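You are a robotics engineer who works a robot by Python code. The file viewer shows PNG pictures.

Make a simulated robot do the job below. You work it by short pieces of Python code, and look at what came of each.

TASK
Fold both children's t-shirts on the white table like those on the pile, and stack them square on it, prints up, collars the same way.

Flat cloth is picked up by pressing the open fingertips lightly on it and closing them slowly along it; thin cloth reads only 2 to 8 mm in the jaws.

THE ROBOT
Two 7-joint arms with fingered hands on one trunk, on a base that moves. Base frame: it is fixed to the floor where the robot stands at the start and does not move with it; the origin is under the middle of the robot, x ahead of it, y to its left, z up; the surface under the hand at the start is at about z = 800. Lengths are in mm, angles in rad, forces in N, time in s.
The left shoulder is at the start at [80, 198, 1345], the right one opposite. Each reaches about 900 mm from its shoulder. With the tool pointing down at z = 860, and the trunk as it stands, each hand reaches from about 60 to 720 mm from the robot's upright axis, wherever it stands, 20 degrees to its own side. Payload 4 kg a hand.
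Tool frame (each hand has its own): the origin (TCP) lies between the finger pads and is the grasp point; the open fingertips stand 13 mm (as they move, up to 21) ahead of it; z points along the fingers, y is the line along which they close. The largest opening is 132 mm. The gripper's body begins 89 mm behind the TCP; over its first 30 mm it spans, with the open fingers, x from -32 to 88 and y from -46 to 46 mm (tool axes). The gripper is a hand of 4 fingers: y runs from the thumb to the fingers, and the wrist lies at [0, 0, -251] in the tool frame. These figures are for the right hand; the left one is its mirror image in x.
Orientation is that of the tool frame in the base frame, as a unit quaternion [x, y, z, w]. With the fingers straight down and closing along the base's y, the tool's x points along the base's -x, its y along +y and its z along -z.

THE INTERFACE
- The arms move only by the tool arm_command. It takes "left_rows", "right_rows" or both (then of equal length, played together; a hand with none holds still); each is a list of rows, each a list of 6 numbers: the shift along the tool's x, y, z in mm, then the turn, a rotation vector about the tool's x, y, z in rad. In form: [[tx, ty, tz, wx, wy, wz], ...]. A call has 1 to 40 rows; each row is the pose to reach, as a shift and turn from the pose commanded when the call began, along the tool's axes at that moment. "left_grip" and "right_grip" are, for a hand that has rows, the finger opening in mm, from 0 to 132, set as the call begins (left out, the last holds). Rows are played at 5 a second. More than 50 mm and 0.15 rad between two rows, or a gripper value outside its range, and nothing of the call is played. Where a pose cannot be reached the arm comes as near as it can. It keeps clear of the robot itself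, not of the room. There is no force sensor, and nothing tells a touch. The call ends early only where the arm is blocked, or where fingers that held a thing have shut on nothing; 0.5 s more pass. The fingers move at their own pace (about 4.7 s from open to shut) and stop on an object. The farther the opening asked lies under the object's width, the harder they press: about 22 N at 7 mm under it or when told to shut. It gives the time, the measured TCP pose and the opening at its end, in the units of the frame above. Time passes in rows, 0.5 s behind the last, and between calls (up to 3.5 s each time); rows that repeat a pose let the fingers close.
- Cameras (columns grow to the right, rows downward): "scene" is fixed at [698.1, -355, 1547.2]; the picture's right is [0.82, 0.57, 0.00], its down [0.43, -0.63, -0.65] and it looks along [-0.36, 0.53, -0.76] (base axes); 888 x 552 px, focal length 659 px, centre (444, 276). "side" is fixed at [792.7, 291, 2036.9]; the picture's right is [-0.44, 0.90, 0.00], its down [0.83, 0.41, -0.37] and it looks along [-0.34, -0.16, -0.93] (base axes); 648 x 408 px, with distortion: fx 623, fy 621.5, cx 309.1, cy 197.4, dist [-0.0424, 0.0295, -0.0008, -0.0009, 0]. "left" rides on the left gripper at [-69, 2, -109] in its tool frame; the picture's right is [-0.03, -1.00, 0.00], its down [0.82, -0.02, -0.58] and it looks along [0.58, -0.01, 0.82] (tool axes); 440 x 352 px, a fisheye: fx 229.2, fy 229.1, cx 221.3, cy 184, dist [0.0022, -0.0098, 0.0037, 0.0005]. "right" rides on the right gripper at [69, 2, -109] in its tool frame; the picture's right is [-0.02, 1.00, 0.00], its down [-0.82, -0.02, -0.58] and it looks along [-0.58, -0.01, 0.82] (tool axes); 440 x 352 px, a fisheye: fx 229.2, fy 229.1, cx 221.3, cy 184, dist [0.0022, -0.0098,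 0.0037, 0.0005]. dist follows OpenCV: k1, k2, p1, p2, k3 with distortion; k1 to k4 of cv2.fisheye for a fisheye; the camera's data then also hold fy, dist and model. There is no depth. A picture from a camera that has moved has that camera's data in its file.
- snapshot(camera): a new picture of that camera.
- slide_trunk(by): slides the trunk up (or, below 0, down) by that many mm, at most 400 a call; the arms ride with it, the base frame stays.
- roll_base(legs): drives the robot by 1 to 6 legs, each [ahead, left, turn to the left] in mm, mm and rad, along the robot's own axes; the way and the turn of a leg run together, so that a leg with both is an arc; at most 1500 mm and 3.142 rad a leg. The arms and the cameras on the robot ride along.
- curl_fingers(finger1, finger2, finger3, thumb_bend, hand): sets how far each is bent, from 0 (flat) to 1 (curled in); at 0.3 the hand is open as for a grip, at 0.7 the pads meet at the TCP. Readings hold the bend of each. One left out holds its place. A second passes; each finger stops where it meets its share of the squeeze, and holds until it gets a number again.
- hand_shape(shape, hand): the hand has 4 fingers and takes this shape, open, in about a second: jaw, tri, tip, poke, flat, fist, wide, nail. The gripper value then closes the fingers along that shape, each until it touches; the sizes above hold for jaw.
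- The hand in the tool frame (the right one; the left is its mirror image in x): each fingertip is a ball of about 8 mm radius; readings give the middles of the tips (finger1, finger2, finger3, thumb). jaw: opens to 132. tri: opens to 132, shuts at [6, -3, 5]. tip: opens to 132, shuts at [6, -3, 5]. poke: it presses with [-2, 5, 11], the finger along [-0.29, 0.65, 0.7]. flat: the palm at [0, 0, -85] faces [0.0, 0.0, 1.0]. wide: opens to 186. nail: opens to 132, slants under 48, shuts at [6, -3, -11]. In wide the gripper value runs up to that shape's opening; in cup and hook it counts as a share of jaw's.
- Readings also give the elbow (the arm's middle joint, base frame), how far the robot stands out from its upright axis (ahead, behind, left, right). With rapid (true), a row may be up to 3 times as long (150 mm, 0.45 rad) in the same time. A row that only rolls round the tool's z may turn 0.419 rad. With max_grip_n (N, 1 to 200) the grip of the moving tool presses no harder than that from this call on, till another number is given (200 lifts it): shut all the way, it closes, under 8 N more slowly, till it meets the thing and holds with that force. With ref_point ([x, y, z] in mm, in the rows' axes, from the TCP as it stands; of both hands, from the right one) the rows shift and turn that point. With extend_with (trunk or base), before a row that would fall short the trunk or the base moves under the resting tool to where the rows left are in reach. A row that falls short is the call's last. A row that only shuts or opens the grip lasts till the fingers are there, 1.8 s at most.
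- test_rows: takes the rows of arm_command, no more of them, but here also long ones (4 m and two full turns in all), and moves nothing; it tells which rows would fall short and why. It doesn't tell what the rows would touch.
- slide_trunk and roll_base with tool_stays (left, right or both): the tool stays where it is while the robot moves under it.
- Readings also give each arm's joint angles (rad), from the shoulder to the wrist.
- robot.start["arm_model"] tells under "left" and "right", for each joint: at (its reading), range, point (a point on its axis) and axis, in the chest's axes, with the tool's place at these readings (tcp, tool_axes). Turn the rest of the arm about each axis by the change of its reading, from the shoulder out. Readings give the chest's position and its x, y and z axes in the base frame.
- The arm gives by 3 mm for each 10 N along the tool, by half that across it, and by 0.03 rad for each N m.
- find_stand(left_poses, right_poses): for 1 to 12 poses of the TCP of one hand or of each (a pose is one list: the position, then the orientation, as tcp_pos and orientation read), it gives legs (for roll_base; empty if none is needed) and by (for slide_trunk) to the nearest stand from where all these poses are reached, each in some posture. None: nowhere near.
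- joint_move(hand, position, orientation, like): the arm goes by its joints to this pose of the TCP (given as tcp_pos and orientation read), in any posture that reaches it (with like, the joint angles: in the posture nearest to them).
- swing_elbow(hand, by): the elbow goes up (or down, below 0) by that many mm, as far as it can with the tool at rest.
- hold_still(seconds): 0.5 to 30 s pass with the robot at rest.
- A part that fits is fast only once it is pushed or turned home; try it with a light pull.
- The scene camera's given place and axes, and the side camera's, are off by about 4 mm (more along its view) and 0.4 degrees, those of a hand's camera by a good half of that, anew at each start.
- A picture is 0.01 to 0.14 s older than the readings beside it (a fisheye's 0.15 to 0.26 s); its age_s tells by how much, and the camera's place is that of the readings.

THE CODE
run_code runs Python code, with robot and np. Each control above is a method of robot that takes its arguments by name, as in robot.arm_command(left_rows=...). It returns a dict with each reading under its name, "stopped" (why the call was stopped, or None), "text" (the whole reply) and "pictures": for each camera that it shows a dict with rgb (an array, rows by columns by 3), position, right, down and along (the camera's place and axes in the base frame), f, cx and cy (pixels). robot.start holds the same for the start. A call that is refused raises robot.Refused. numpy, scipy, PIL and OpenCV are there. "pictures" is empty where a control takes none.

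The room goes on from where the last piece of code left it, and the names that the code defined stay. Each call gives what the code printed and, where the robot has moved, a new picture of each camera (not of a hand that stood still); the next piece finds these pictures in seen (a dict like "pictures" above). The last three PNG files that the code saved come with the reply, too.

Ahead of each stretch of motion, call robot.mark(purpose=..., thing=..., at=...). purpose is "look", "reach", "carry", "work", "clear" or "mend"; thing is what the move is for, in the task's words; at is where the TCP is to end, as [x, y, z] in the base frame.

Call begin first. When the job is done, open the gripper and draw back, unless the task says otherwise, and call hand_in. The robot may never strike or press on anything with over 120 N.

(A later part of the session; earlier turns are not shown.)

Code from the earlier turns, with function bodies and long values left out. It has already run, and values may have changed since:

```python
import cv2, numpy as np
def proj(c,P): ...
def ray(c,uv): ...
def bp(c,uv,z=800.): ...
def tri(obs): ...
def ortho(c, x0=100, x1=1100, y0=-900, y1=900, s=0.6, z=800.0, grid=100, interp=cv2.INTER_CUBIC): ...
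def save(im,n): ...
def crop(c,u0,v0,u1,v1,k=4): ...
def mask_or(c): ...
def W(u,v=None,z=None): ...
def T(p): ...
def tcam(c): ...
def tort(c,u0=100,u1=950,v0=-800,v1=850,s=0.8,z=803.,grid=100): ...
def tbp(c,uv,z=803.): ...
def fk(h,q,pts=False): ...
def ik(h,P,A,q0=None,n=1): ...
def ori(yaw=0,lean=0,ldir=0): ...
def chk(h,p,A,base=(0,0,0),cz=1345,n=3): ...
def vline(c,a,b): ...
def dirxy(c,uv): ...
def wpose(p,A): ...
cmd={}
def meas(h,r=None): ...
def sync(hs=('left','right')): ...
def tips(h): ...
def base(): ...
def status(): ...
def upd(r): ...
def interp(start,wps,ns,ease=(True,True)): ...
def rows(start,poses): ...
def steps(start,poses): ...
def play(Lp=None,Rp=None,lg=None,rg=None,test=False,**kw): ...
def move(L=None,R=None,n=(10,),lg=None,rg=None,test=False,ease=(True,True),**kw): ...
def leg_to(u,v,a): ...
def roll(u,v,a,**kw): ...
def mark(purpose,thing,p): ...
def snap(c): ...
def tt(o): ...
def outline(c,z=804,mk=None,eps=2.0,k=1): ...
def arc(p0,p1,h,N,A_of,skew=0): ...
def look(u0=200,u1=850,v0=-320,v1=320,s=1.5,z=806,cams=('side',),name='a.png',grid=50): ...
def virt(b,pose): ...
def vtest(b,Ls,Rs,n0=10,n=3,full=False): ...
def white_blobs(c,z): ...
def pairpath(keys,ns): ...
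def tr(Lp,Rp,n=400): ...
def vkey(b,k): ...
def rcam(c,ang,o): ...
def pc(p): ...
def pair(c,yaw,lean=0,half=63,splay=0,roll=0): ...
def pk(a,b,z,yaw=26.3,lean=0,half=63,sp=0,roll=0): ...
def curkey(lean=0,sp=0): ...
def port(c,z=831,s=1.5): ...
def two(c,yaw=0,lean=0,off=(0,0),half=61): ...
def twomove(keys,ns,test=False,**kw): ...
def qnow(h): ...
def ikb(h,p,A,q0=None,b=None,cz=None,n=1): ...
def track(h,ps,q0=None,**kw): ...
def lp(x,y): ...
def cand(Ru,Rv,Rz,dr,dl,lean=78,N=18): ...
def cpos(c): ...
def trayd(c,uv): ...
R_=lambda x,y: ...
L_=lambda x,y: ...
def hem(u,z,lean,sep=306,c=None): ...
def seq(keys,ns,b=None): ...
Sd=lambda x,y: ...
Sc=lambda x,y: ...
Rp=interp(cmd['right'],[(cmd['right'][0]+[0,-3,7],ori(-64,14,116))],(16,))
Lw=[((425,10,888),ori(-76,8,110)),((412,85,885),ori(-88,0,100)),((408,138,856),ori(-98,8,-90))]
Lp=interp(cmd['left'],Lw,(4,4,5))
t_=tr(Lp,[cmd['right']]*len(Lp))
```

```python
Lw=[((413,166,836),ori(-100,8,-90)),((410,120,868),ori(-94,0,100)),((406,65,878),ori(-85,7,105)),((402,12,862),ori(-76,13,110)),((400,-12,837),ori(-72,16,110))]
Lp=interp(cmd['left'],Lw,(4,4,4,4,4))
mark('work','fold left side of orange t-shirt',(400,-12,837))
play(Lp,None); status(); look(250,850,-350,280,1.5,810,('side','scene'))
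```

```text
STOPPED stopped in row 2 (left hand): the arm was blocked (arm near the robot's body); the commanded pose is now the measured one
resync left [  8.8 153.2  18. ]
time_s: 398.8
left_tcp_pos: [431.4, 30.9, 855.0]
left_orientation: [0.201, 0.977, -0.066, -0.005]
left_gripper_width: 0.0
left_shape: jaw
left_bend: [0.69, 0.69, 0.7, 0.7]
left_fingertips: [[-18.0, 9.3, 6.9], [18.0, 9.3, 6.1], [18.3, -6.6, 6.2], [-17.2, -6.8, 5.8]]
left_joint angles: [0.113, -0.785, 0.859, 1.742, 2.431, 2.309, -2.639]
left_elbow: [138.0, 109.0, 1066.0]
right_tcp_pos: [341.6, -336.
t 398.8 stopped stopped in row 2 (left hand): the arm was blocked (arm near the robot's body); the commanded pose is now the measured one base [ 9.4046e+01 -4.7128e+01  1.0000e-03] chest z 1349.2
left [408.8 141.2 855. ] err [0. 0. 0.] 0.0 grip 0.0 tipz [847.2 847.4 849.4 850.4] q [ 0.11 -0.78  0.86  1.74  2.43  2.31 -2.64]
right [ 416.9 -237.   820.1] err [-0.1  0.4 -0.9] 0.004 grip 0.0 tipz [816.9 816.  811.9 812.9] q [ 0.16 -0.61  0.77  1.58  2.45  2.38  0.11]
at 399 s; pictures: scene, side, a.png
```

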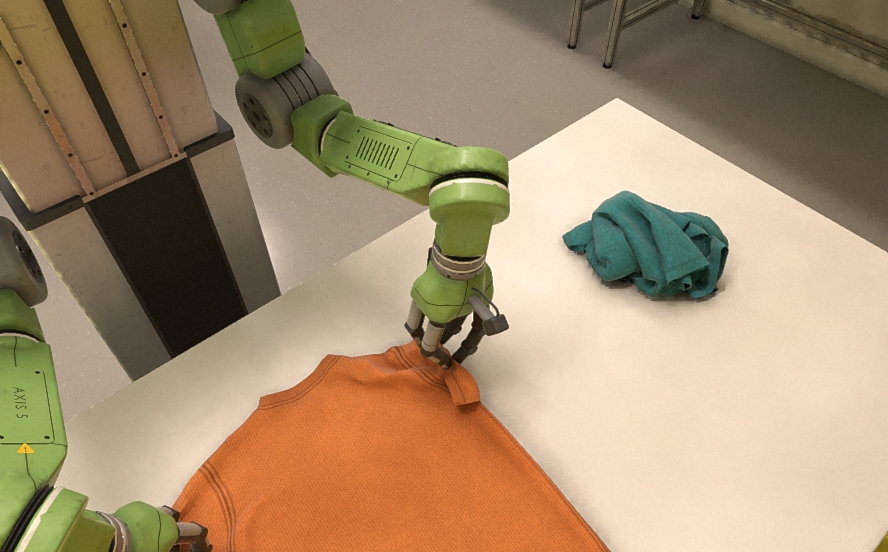

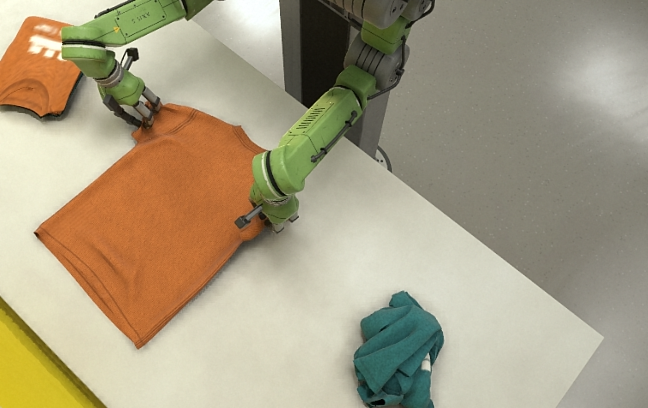

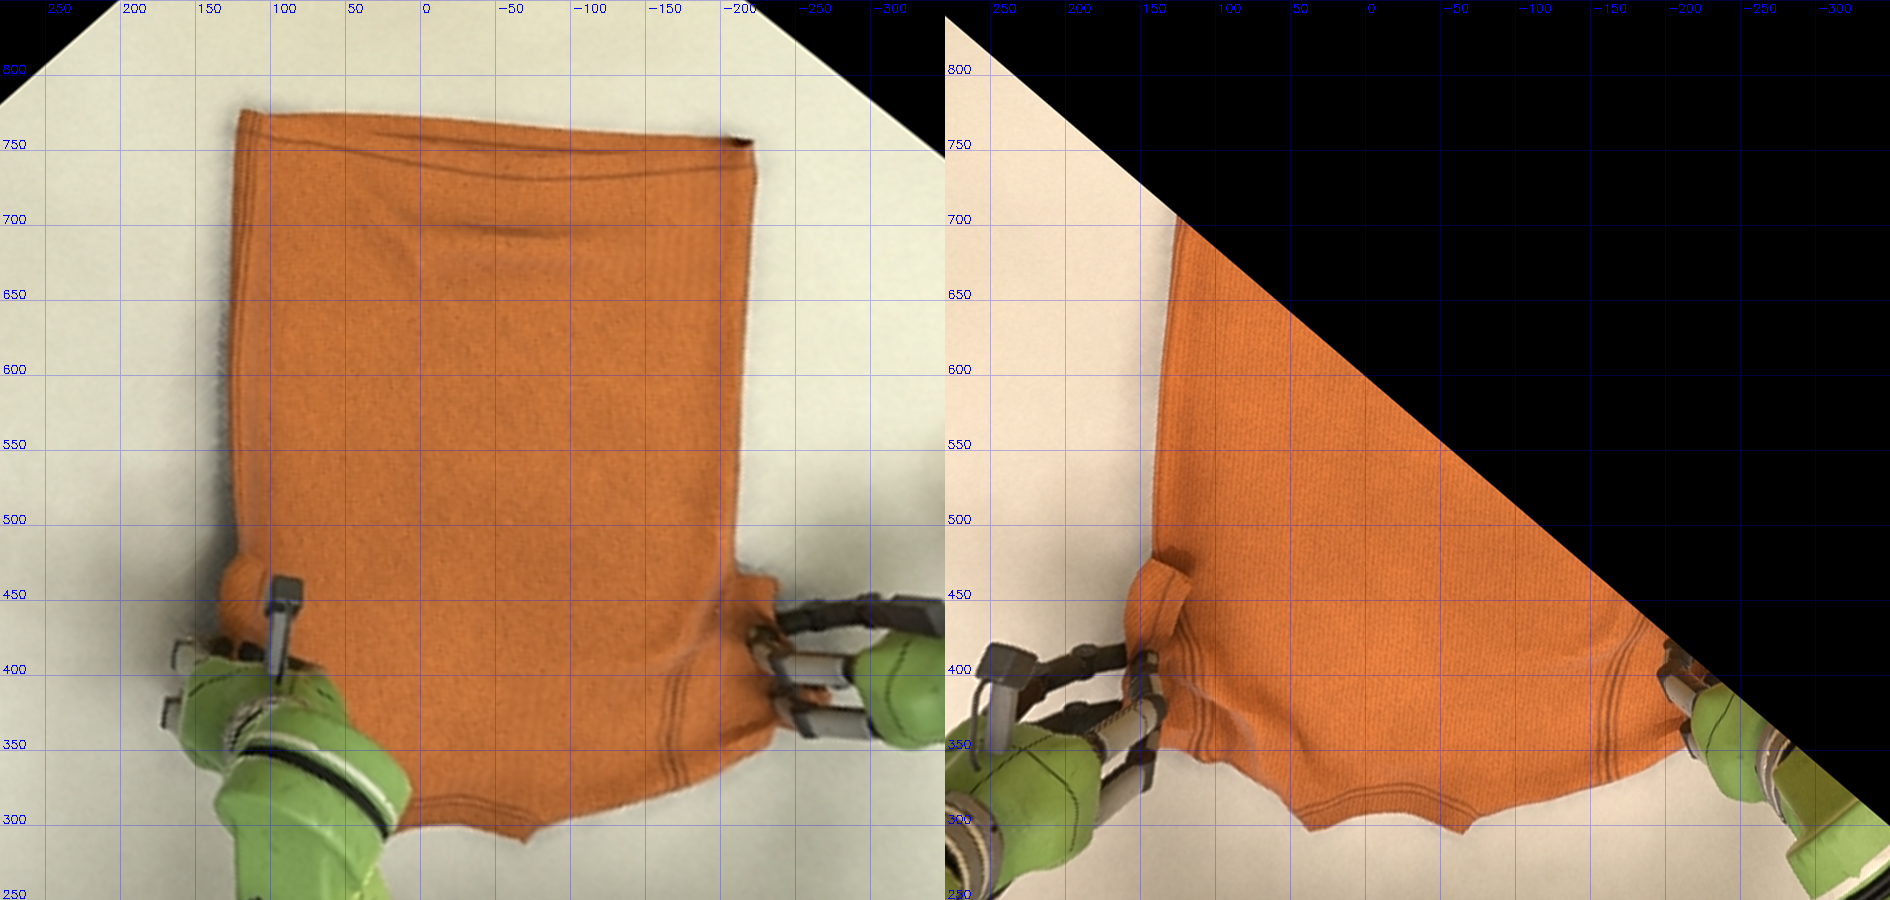

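```python
Lw=[((414,165,837),ori(-100,7,170)),((410,120,868),ori(-94,7,150)),((406,65,878),ori(-85,9,125)),((402,12,862),ori(-76,13,112)),((400,-12,837),ori(-72,16,110))]
Lp=interp(cmd['left'],Lw,(4,4,4,4,4))
t_=tr(Lp,[cmd['right']]*len(Lp)); print(t_)
if 'short' not in t_:
    play(Lp,None); status(); look(250,850,-350,280,1.5,810,('side','scene'))
```

```text
every row is in reach
t 403.4 stopped None base [ 9.4046e+01 -4.7128e+01  1.0000e-03] chest z 1349.9
left [399.8 -12.2 837. ] err [-0.2 -0.2  0. ] 0.007 grip 0.0 tipz [832.7 833.8 829.4 829. ] q [-0.74 -0.49  0.94  1.28  1.95  2.59 -1.61]
right [ 417.  -237.2  820. ] err [ 0.1  0.2 -1. ] 0.004 grip 0.0 tipz [816.8 815.9 811.8 812.8] q [ 0.16 -0.6   0.74  1.59  2.44  2.39  0.1 ]
at 404 s; pictures: scene, left, side, a.png
```

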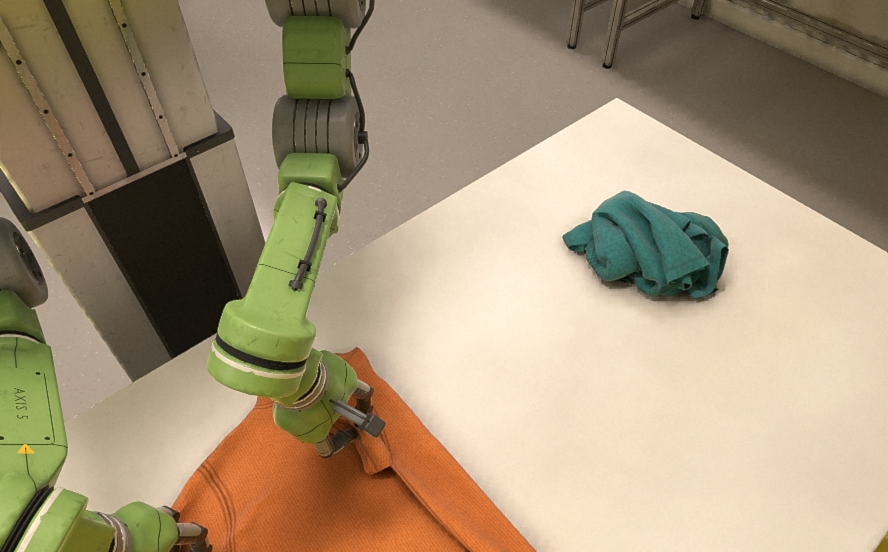

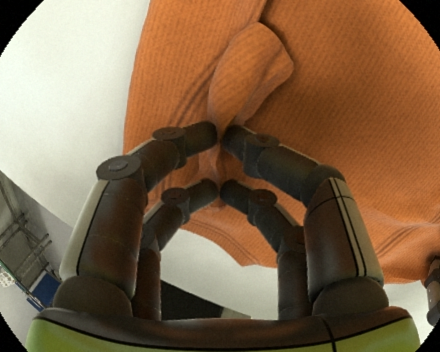

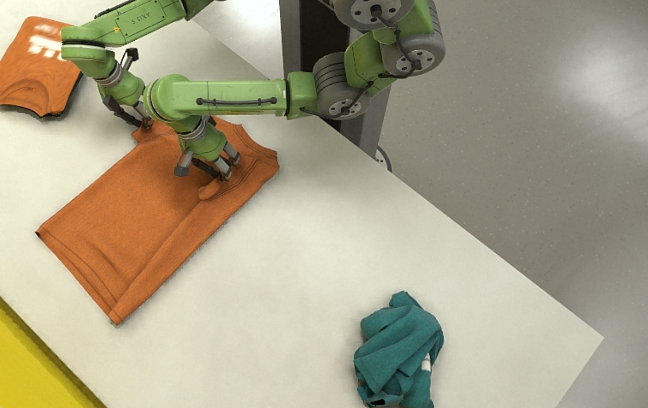

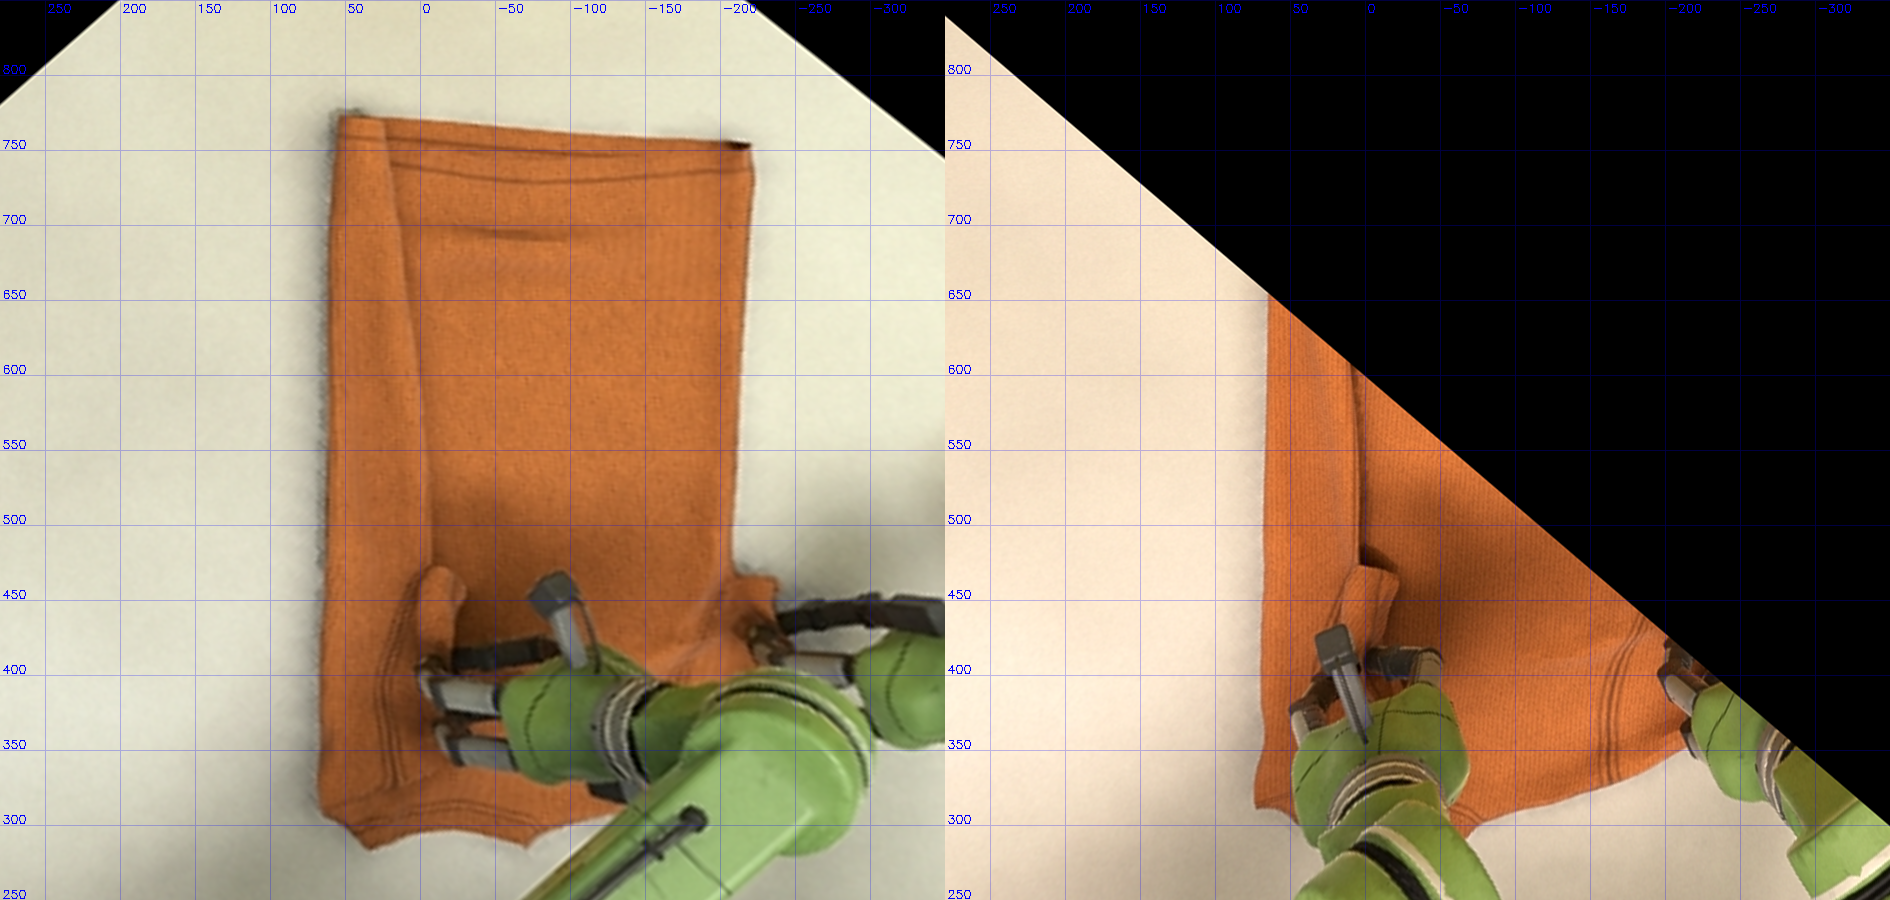

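```python
Lw=[((395,-24,833),ori(-72,12,110)),((393,-30,832),ori(-72,8,110)),((398,-22,880),ori(-66,4,110)),((540,215,905),ori(-20))]
Lp=interp(cmd['left'],Lw,(3,3,3,11))
pr=cmd['right'][0]
Rw=[(pr+[0,-1,1],ori(-64,12,116)),((418,-232,836),ori(-66,8,120)),((421,-185,880),ori(-80,3,180)),((424,-125,890),ori(-96,7,-125)),((427,-62,868),ori(-112,13,-115)),((428,-34,838),ori(-118,16,-112))]
Rp=interp(cmd['right'],Rw,(10,3,4,4,4,4))
Lp=Lp+[Lp[-1]]*(len(Rp)-len(Lp))
t_=tr(Lp,Rp); print(t_,steps(cmd['left'],Lp),steps(cmd['right'],Rp))
if 'short' not in t_:
    mark('work','fold right side of orange t-shirt',(428,-34,838))
    play(Lp,Rp,lg=32); status(); look(250,850,-350,280,1.5,810,('side','scene'))
```

```text
every row is in reach (np.float64(35.49640372893459), 0.09719241606519953) (np.float64(19.206693902958683), 0.08583161387400831)
t 410.4 stopped None base [ 9.4046e+01 -4.7128e+01  1.0000e-03] chest z 1352.1
left [539.4 215.  904.8] err [-0.6 -0.  -0.2] 0.005 grip 32.7 tipz [900.  900.  899.3 900.1] q [ 0.18 -0.33  0.93  1.35  2.11  2.55 -1.55]
right [428.  -33.6 836. ] err [-0.   0.4 -2. ] 0.004 grip 0.0 tipz [827.1 828.9 833.  831.4] q [-0.78 -0.1   0.52  1.36  1.78  2.8   1.57]
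at 410 s; pictures: scene, right, left, side, a.png
```

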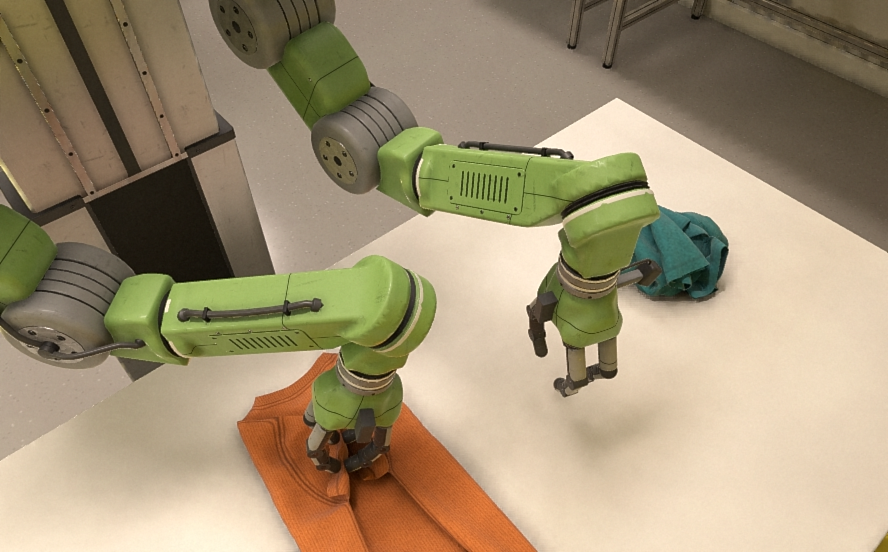

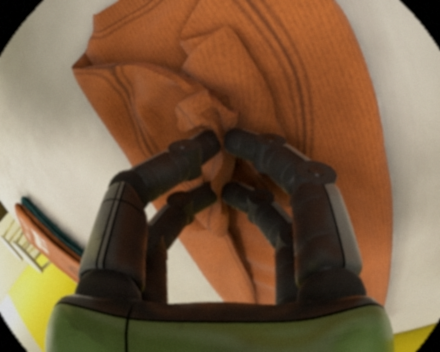

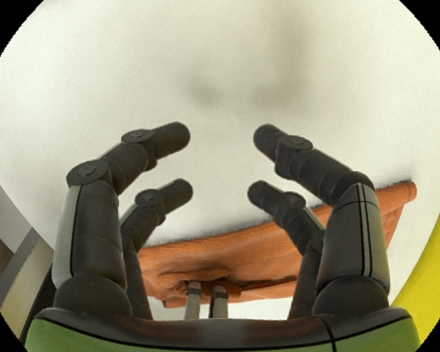

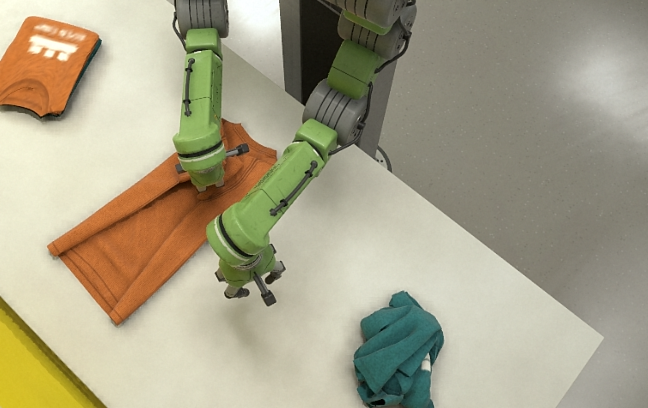

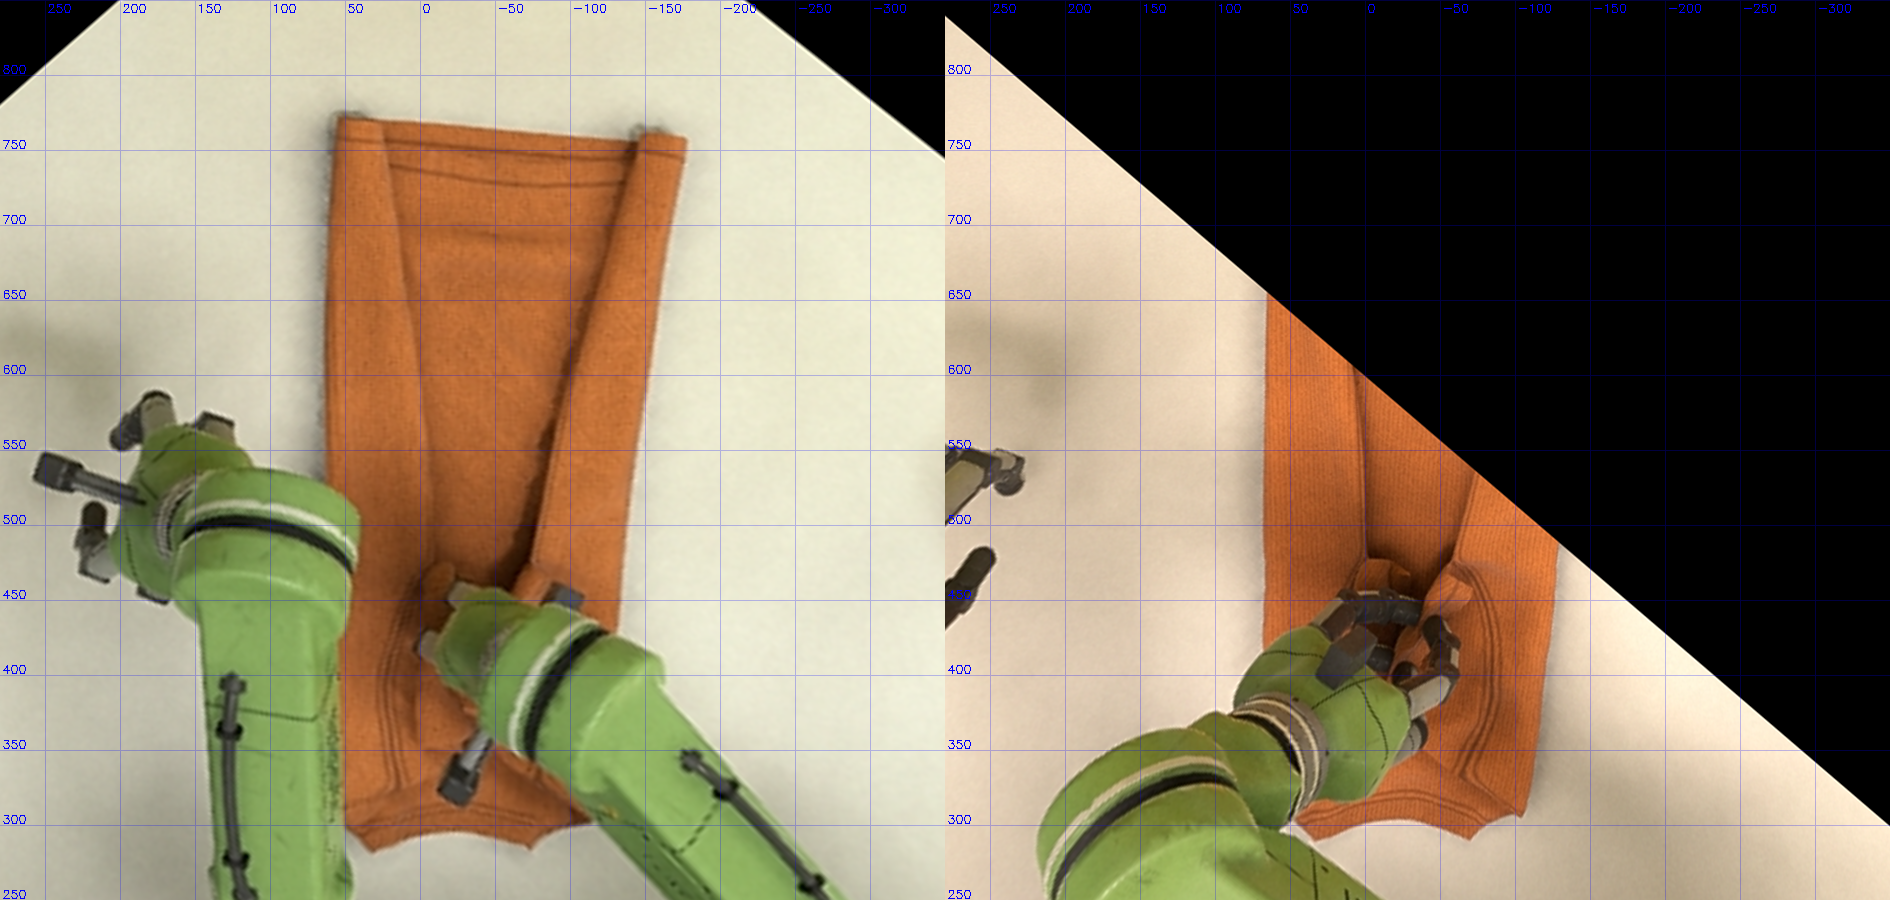

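```python
Rw=[((422,-85,884),ori(-105,10,-120)),((414,-172,882),ori(-84,5,180)),((408,-120,888),ori(-92,7,-135)),((404,-66,866),ori(-102,12,-118)),((403,-38,837),ori(-106,15,-112))]
Rp=interp(cmd['right'],Rw,(4,5,4,4,4))
t_=tr([cmd['left']]*len(Rp),Rp); print(t_,steps(cmd['right'],Rp))
if 'short' not in t_:
    mark('mend','right side fold of orange t-shirt',(403,-38,837))
    play(None,Rp); status(); look(250,850,-350,280,1.5,810,('side','scene'))
```

```text
every row is in reach (np.float64(22.809126686542417), 0.10545969163626336)
t 415.1 stopped None base [ 9.4046e+01 -4.7128e+01  1.0000e-03] chest z 1352.1
left [539.3 214.8 904.9] err [-0.7 -0.2 -0.1] 0.005 grip 32.7 tipz [900.1 900.1 899.4 900.2] q [ 0.18 -0.33  0.93  1.35  2.11  2.55 -1.55]
right [403.3 -37.1 835.6] err [ 0.3  0.9 -1.4] 0.002 grip 0.0 tipz [827.8 827.6 831.5 831.9] q [-0.82 -0.19  0.56  1.43  1.8   2.79  1.4 ]
at 415 s; pictures: scene, right, side, a.png
```

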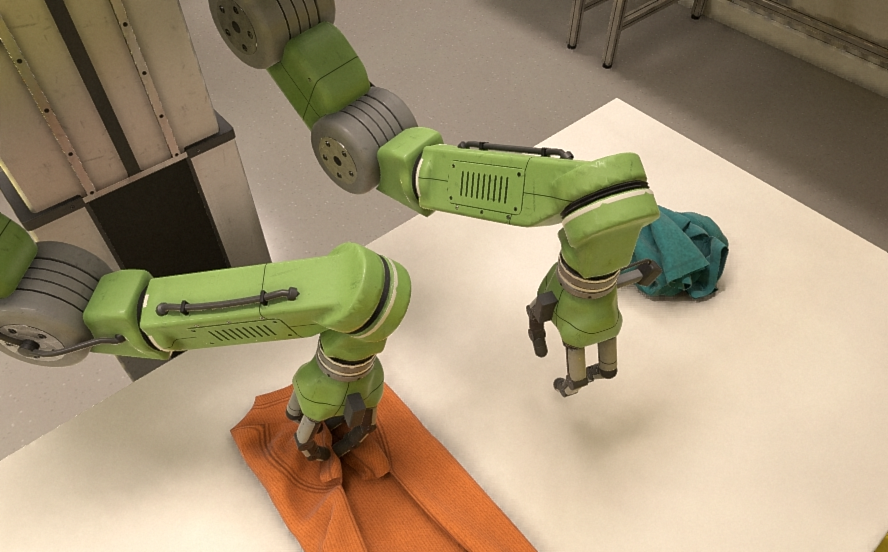

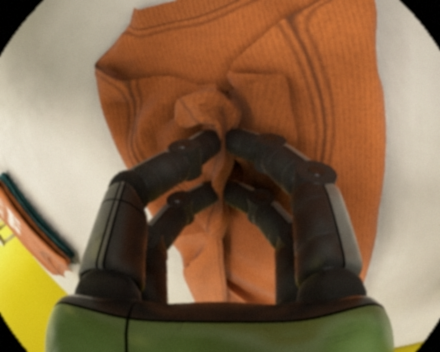

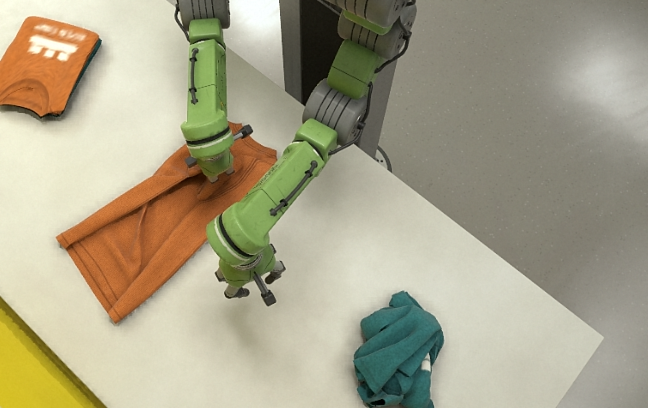

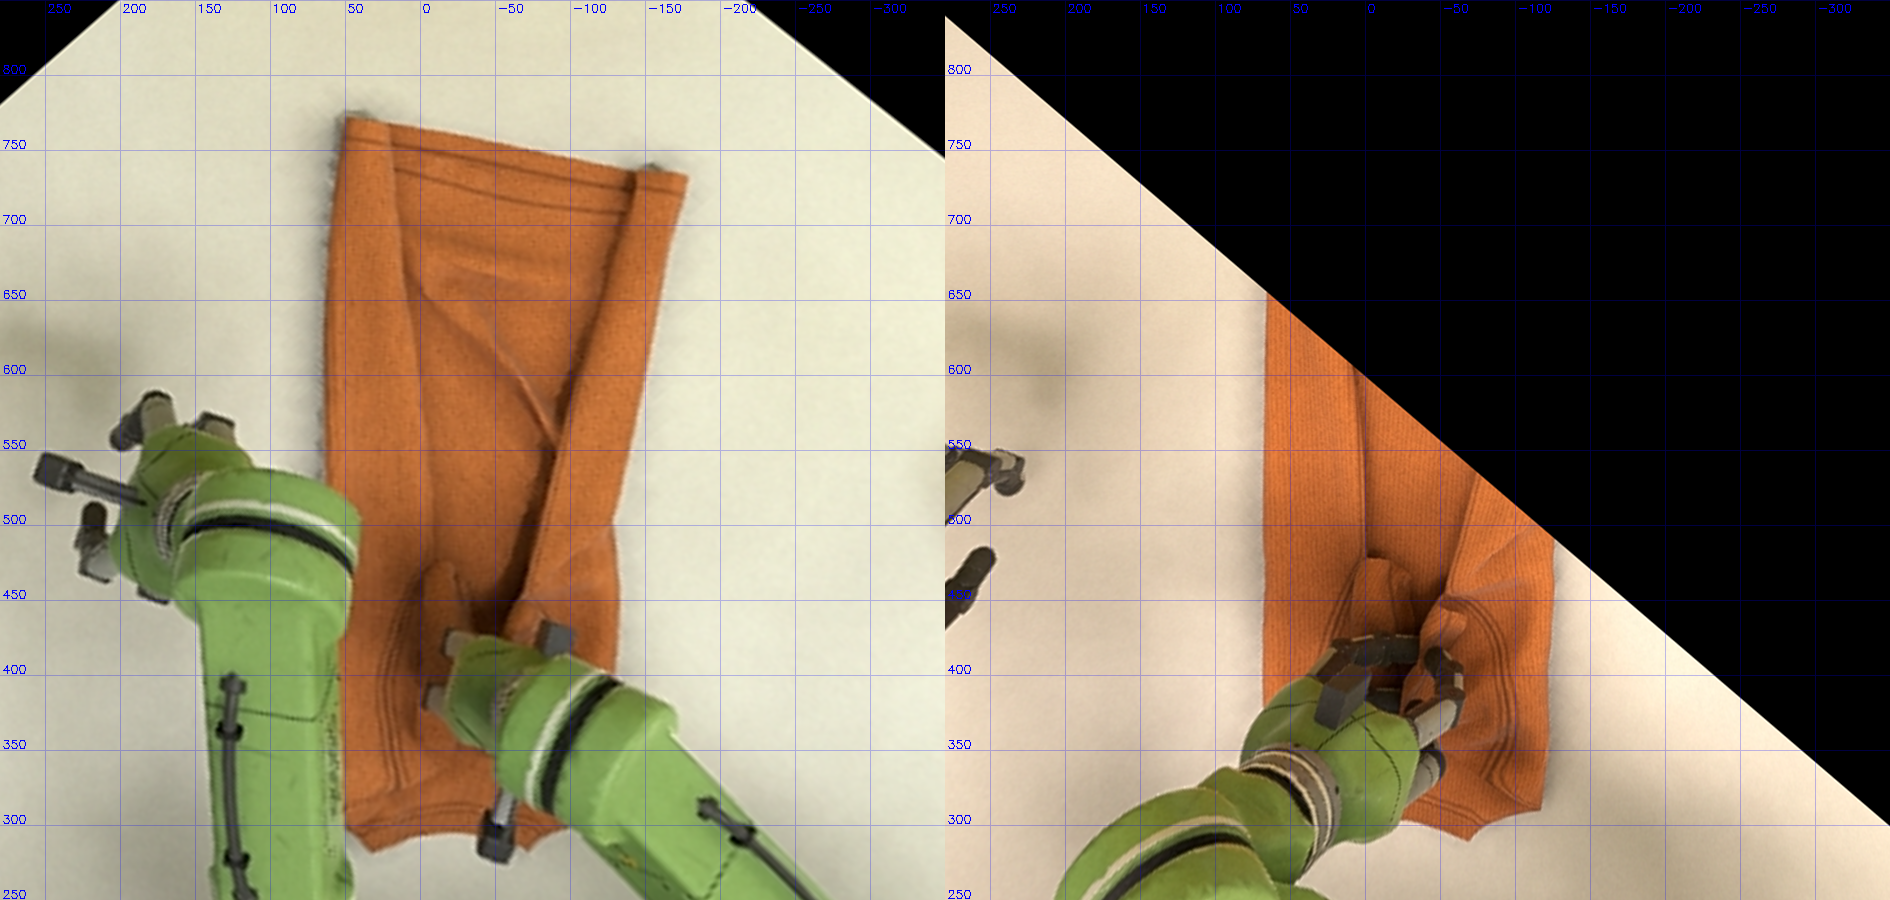

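```python
Rw=[((410,-26,833),ori(-108,11,-112)),((411,-18,832),ori(-108,7,-112)),((420,-25,880),ori(-106,3,-112)),((690,-148,868),ori(-100))]
Rp=interp(cmd['right'],Rw,(3,3,3,11))
t_=tr([cmd['left']]*len(Rp),Rp); print(t_,steps(cmd['right'],Rp))
if 'short' not in t_:
    mark('reach','orange t-shirt, right hem corner',(705,-148,818))
    play(None,Rp,rg=30); status(); look(250,850,-350,280,1.5,810,('side','scene'))
    S={c:snap(c) for c in('side','left','right')}
    save(crop(S['right'],110,40,330,320,4),'b.png')
```

```text
every row is in reach (np.float64(37.97586490636837), 0.0312805793416837)
t 420.4 stopped None base [ 9.4046e+01 -4.7128e+01  1.0000e-03] chest z 1355.6
left [539.5 214.7 904.9] err [-0.5 -0.3 -0.1] 0.005 grip 32.7 tipz [900.1 900.1 899.4 900.2] q [ 0.18 -0.31  0.88  1.39  2.1   2.56 -1.56]
right [ 689.9 -147.5  866.5] err [-0.1  0.5 -1.5] 0.007 grip 30.7 tipz [861.3 861.  861.  861.3] q [-0.19  0.48  0.24  1.01  2.39  2.15  1.19]
at 420 s; pictures: scene, right, side, a.png, b.png
```

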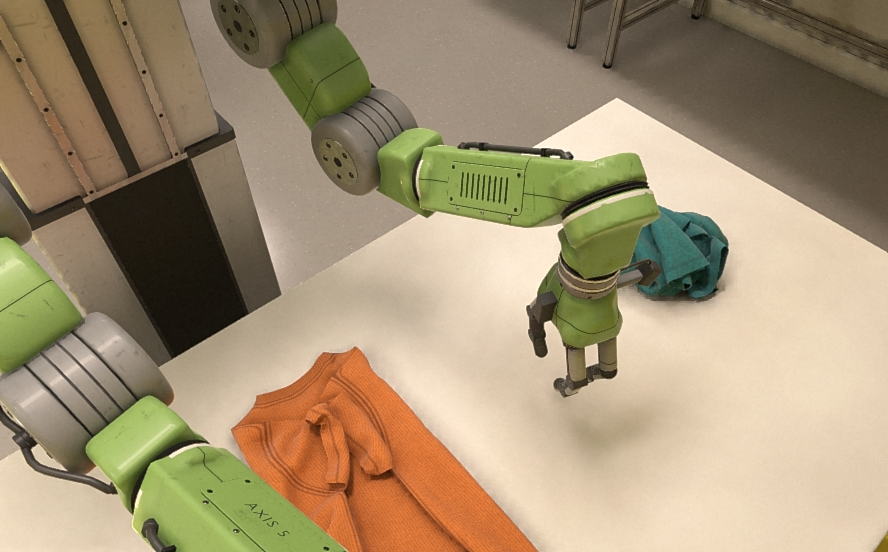

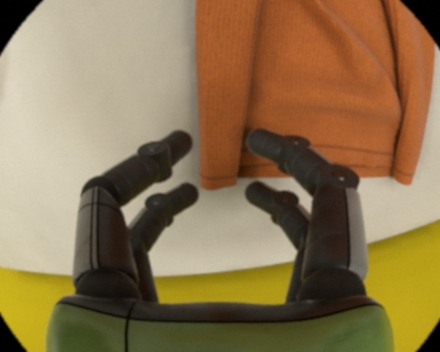

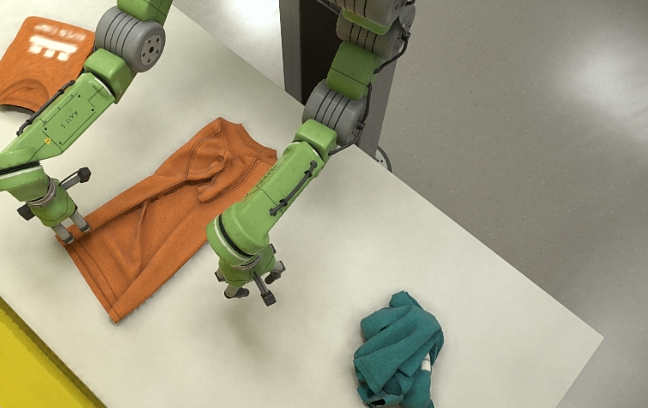

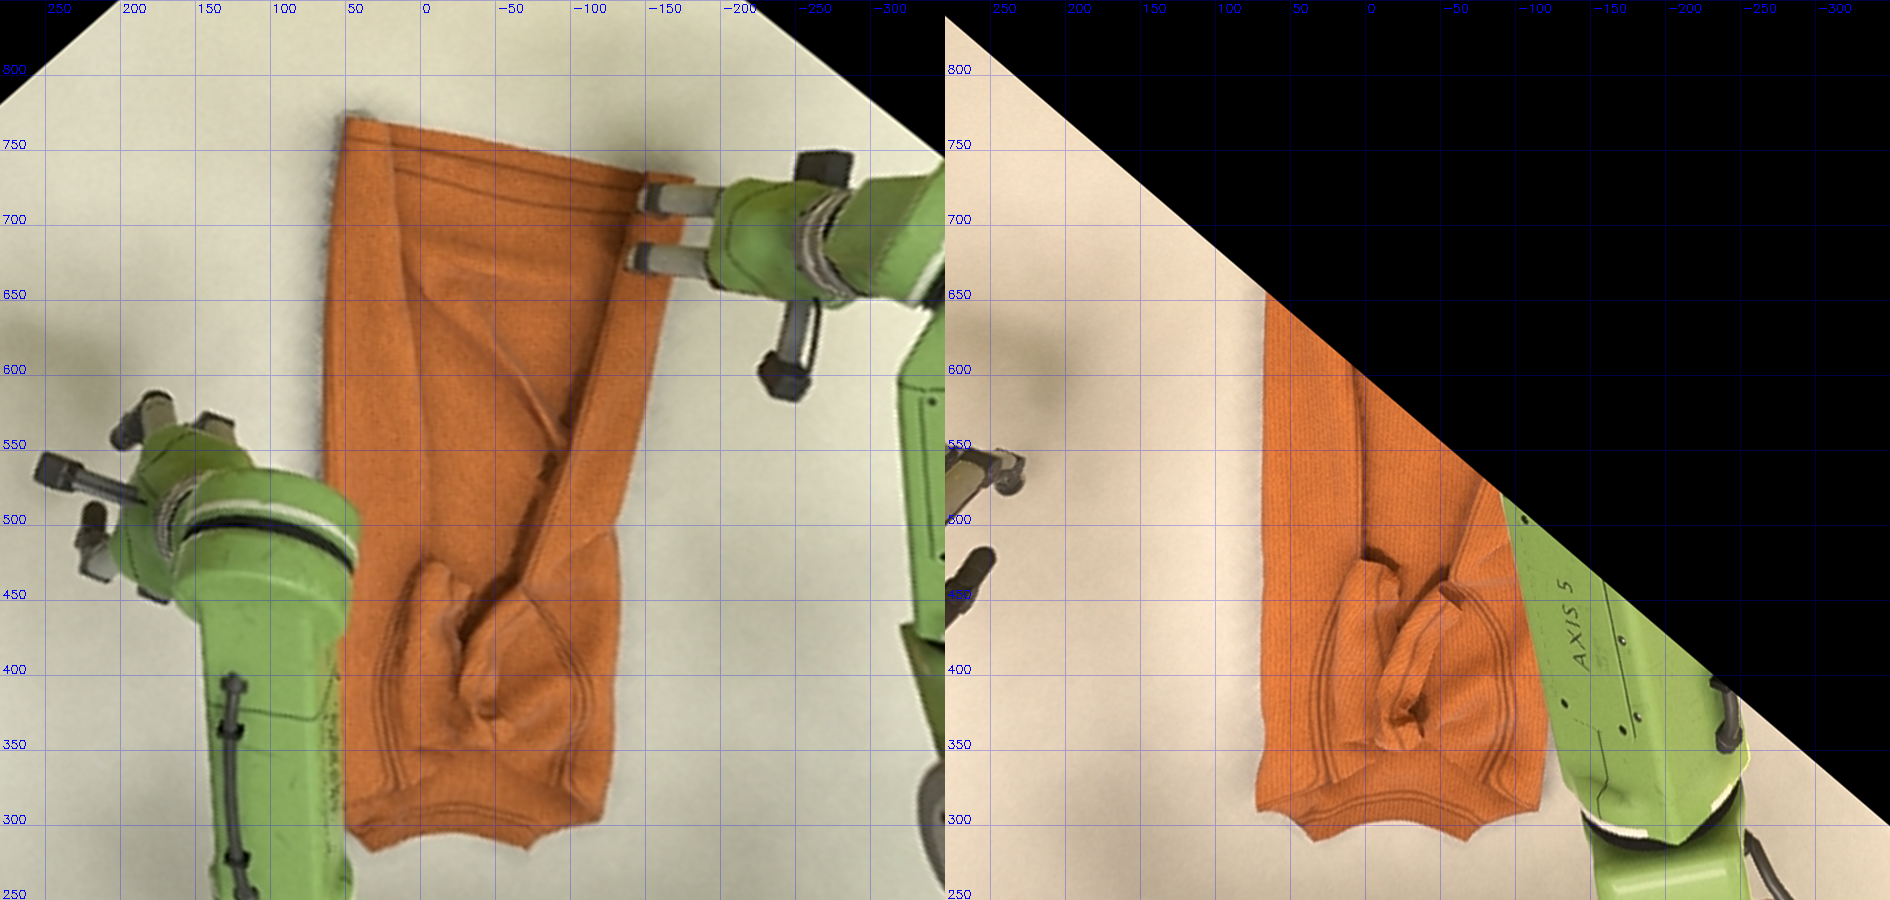

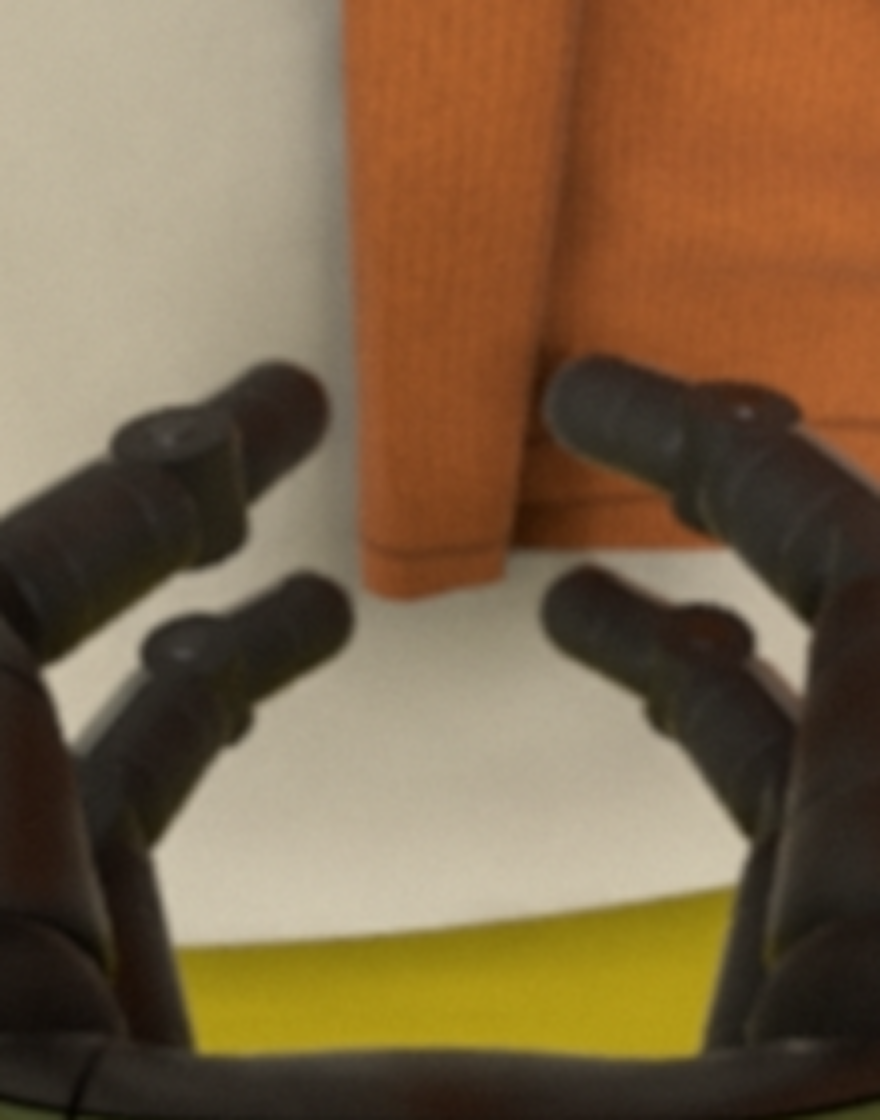

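```python
def so(u,v,z=810,c='side'): return (S[c],tuple(np.ravel(proj(S[c],W([u,v,z])))))
R_=lambda x,y:(S['right'],(110+x/4-.4,40+y/4-.4))
print('free corner',tt([R_(503,580),so(736,-144)]))
print('top of loop',tt([R_(395,600),so(732,-177)]))
print('hem under',tt([R_(510,547),so(735,-141)]))
for z in(805,812,820): print(z,tbp(S['right'],[R_(503,580)[1],R_(530,380)[1],R_(555,200)[1],R_(578,0)[1],R_(362,585)[1],R_(355,300)[1],R_(345,0)[1]],z).round(0).tolist())
```

```text
free corner (array([ 736.9, -144.4,  813.2]), [array([ 1.6, -1.9]), array([-1. , -0.3])])
top of loop (array([ 731.2, -168.3,  825. ]), [array([-0.5,  0.5]), array([0.3, 0.1])])
hem under (array([ 735.2, -143.4,  805.7]), [array([ 0.1, -0.2]), array([-0.1, -0.1])])
805 [[744.0, -147.0, 805.0], [697.0, -133.0, 805.0], [661.0, -122.0, 805.0], [625.0, -111.0, 805.0], [739.0, -179.0, 805.0], [673.0, -163.0, 805.0], [617.0, -151.0, 805.0]]
812 [[739.0, -146.0, 812.0], [694.0, -133.0, 812.0], [660.0, -123.0, 812.0], [625.0, -112.0, 812.0], [734.0, -177.0, 812.0], [671.0, -162.0, 812.0], [617.0, -151.0, 812.0]]
820 [[734.0, -146.0, 820.0], [691.0, -133.0, 820.0], [658.0, -123.0, 820.0], [624.0, -113.0, 820.0], [729.0, -175.0, 820.0], [669.0, -161.0, 820.0], [617.0, -150.0, 820.0]]
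at 420 s; pictures: none, as the robot has not moved
```

```python
n_=np.array([.245,.97,0]); A=ori(-104,4,-104); p=np.array([705.3,-145.7,816.])
move(None,[(p+[0,0,20],A),(p,A)],n=(3,4),rg=20); status()
p2=p+8*n_+[0,0,.5]
move(None,[(p2,None),(p2,None)],n=(3,3),rg=0,ease=(False,True)); status()
mark('work','fold in right hem corner of orange t-shirt',(735,-85,828))
move(None,[(p2+[8,14,28],ori(-102,6,-100))],n=(4,)); status()
S={c:snap(c) for c in('side','left','right')}
save(crop(S['right'],110,40,330,320,4),'b.png'); save(crop(S['side'],20,150,200,340,5),'a.png')
```

```text
t 422.3 stopped None base [ 9.4046e+01 -4.7128e+01  1.0000e-03] chest z 1355.7
left [539.1 214.8 905. ] err [-0.9 -0.2  0. ] 0.005 grip 32.7 tipz [900.2 900.2 899.5 900.3] q [ 0.18 -0.31  0.88  1.39  2.1   2.56 -1.56]
right [ 705.6 -145.3  816.5] err [0.3 0.4 0.5] 0.005 grip 20.5 tipz [810.2 810.  813.  812.8] q [-0.22  0.68  0.05  0.78  2.48  1.86  1.45]
t 424.0 stopped None base [ 9.4046e+01 -4.7128e+01  1.0000e-03] chest z 1355.7
left [539.2 215.1 904.9] err [-0.8  0.1 -0.1] 0.005 grip 32.7 tipz [900.1 900.1 899.4 900.2] q [ 0.18 -0.3   0.88  1.39  2.1   2.56 -1.56]
right [ 708.1 -137.   817.7] err [0.9 0.9 1.2] 0.006 grip 0.0 tipz [810.4 810.4 812.3 811.5] q [-0.23  0.7   0.04  0.75  2.49  1.85  1.47]
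t 425.9 stopped None base [ 9.4046e+01 -4.7128e+01  1.0000e-03] chest z 1355.6
left [539.5 214.9 904.9] err [-0.5 -0.1 -0.1] 0.005 grip 32.7 tipz [900.1 900.1 899.4 900.2] q [ 0.18 -0.31  0.88  1.39  2.1   2.56 -1.56]
right [ 714.9 -124.6  843. ] err [-0.4 -0.7 -1.5] 0.007 grip 0.0 tipz [836.1 836.7 838.5 837.5] q [-0.27  0.74  0.07  0.74  2.42  1.93  1.43]
at 426 s; pictures: scene, right, side, b.png, a.png
```

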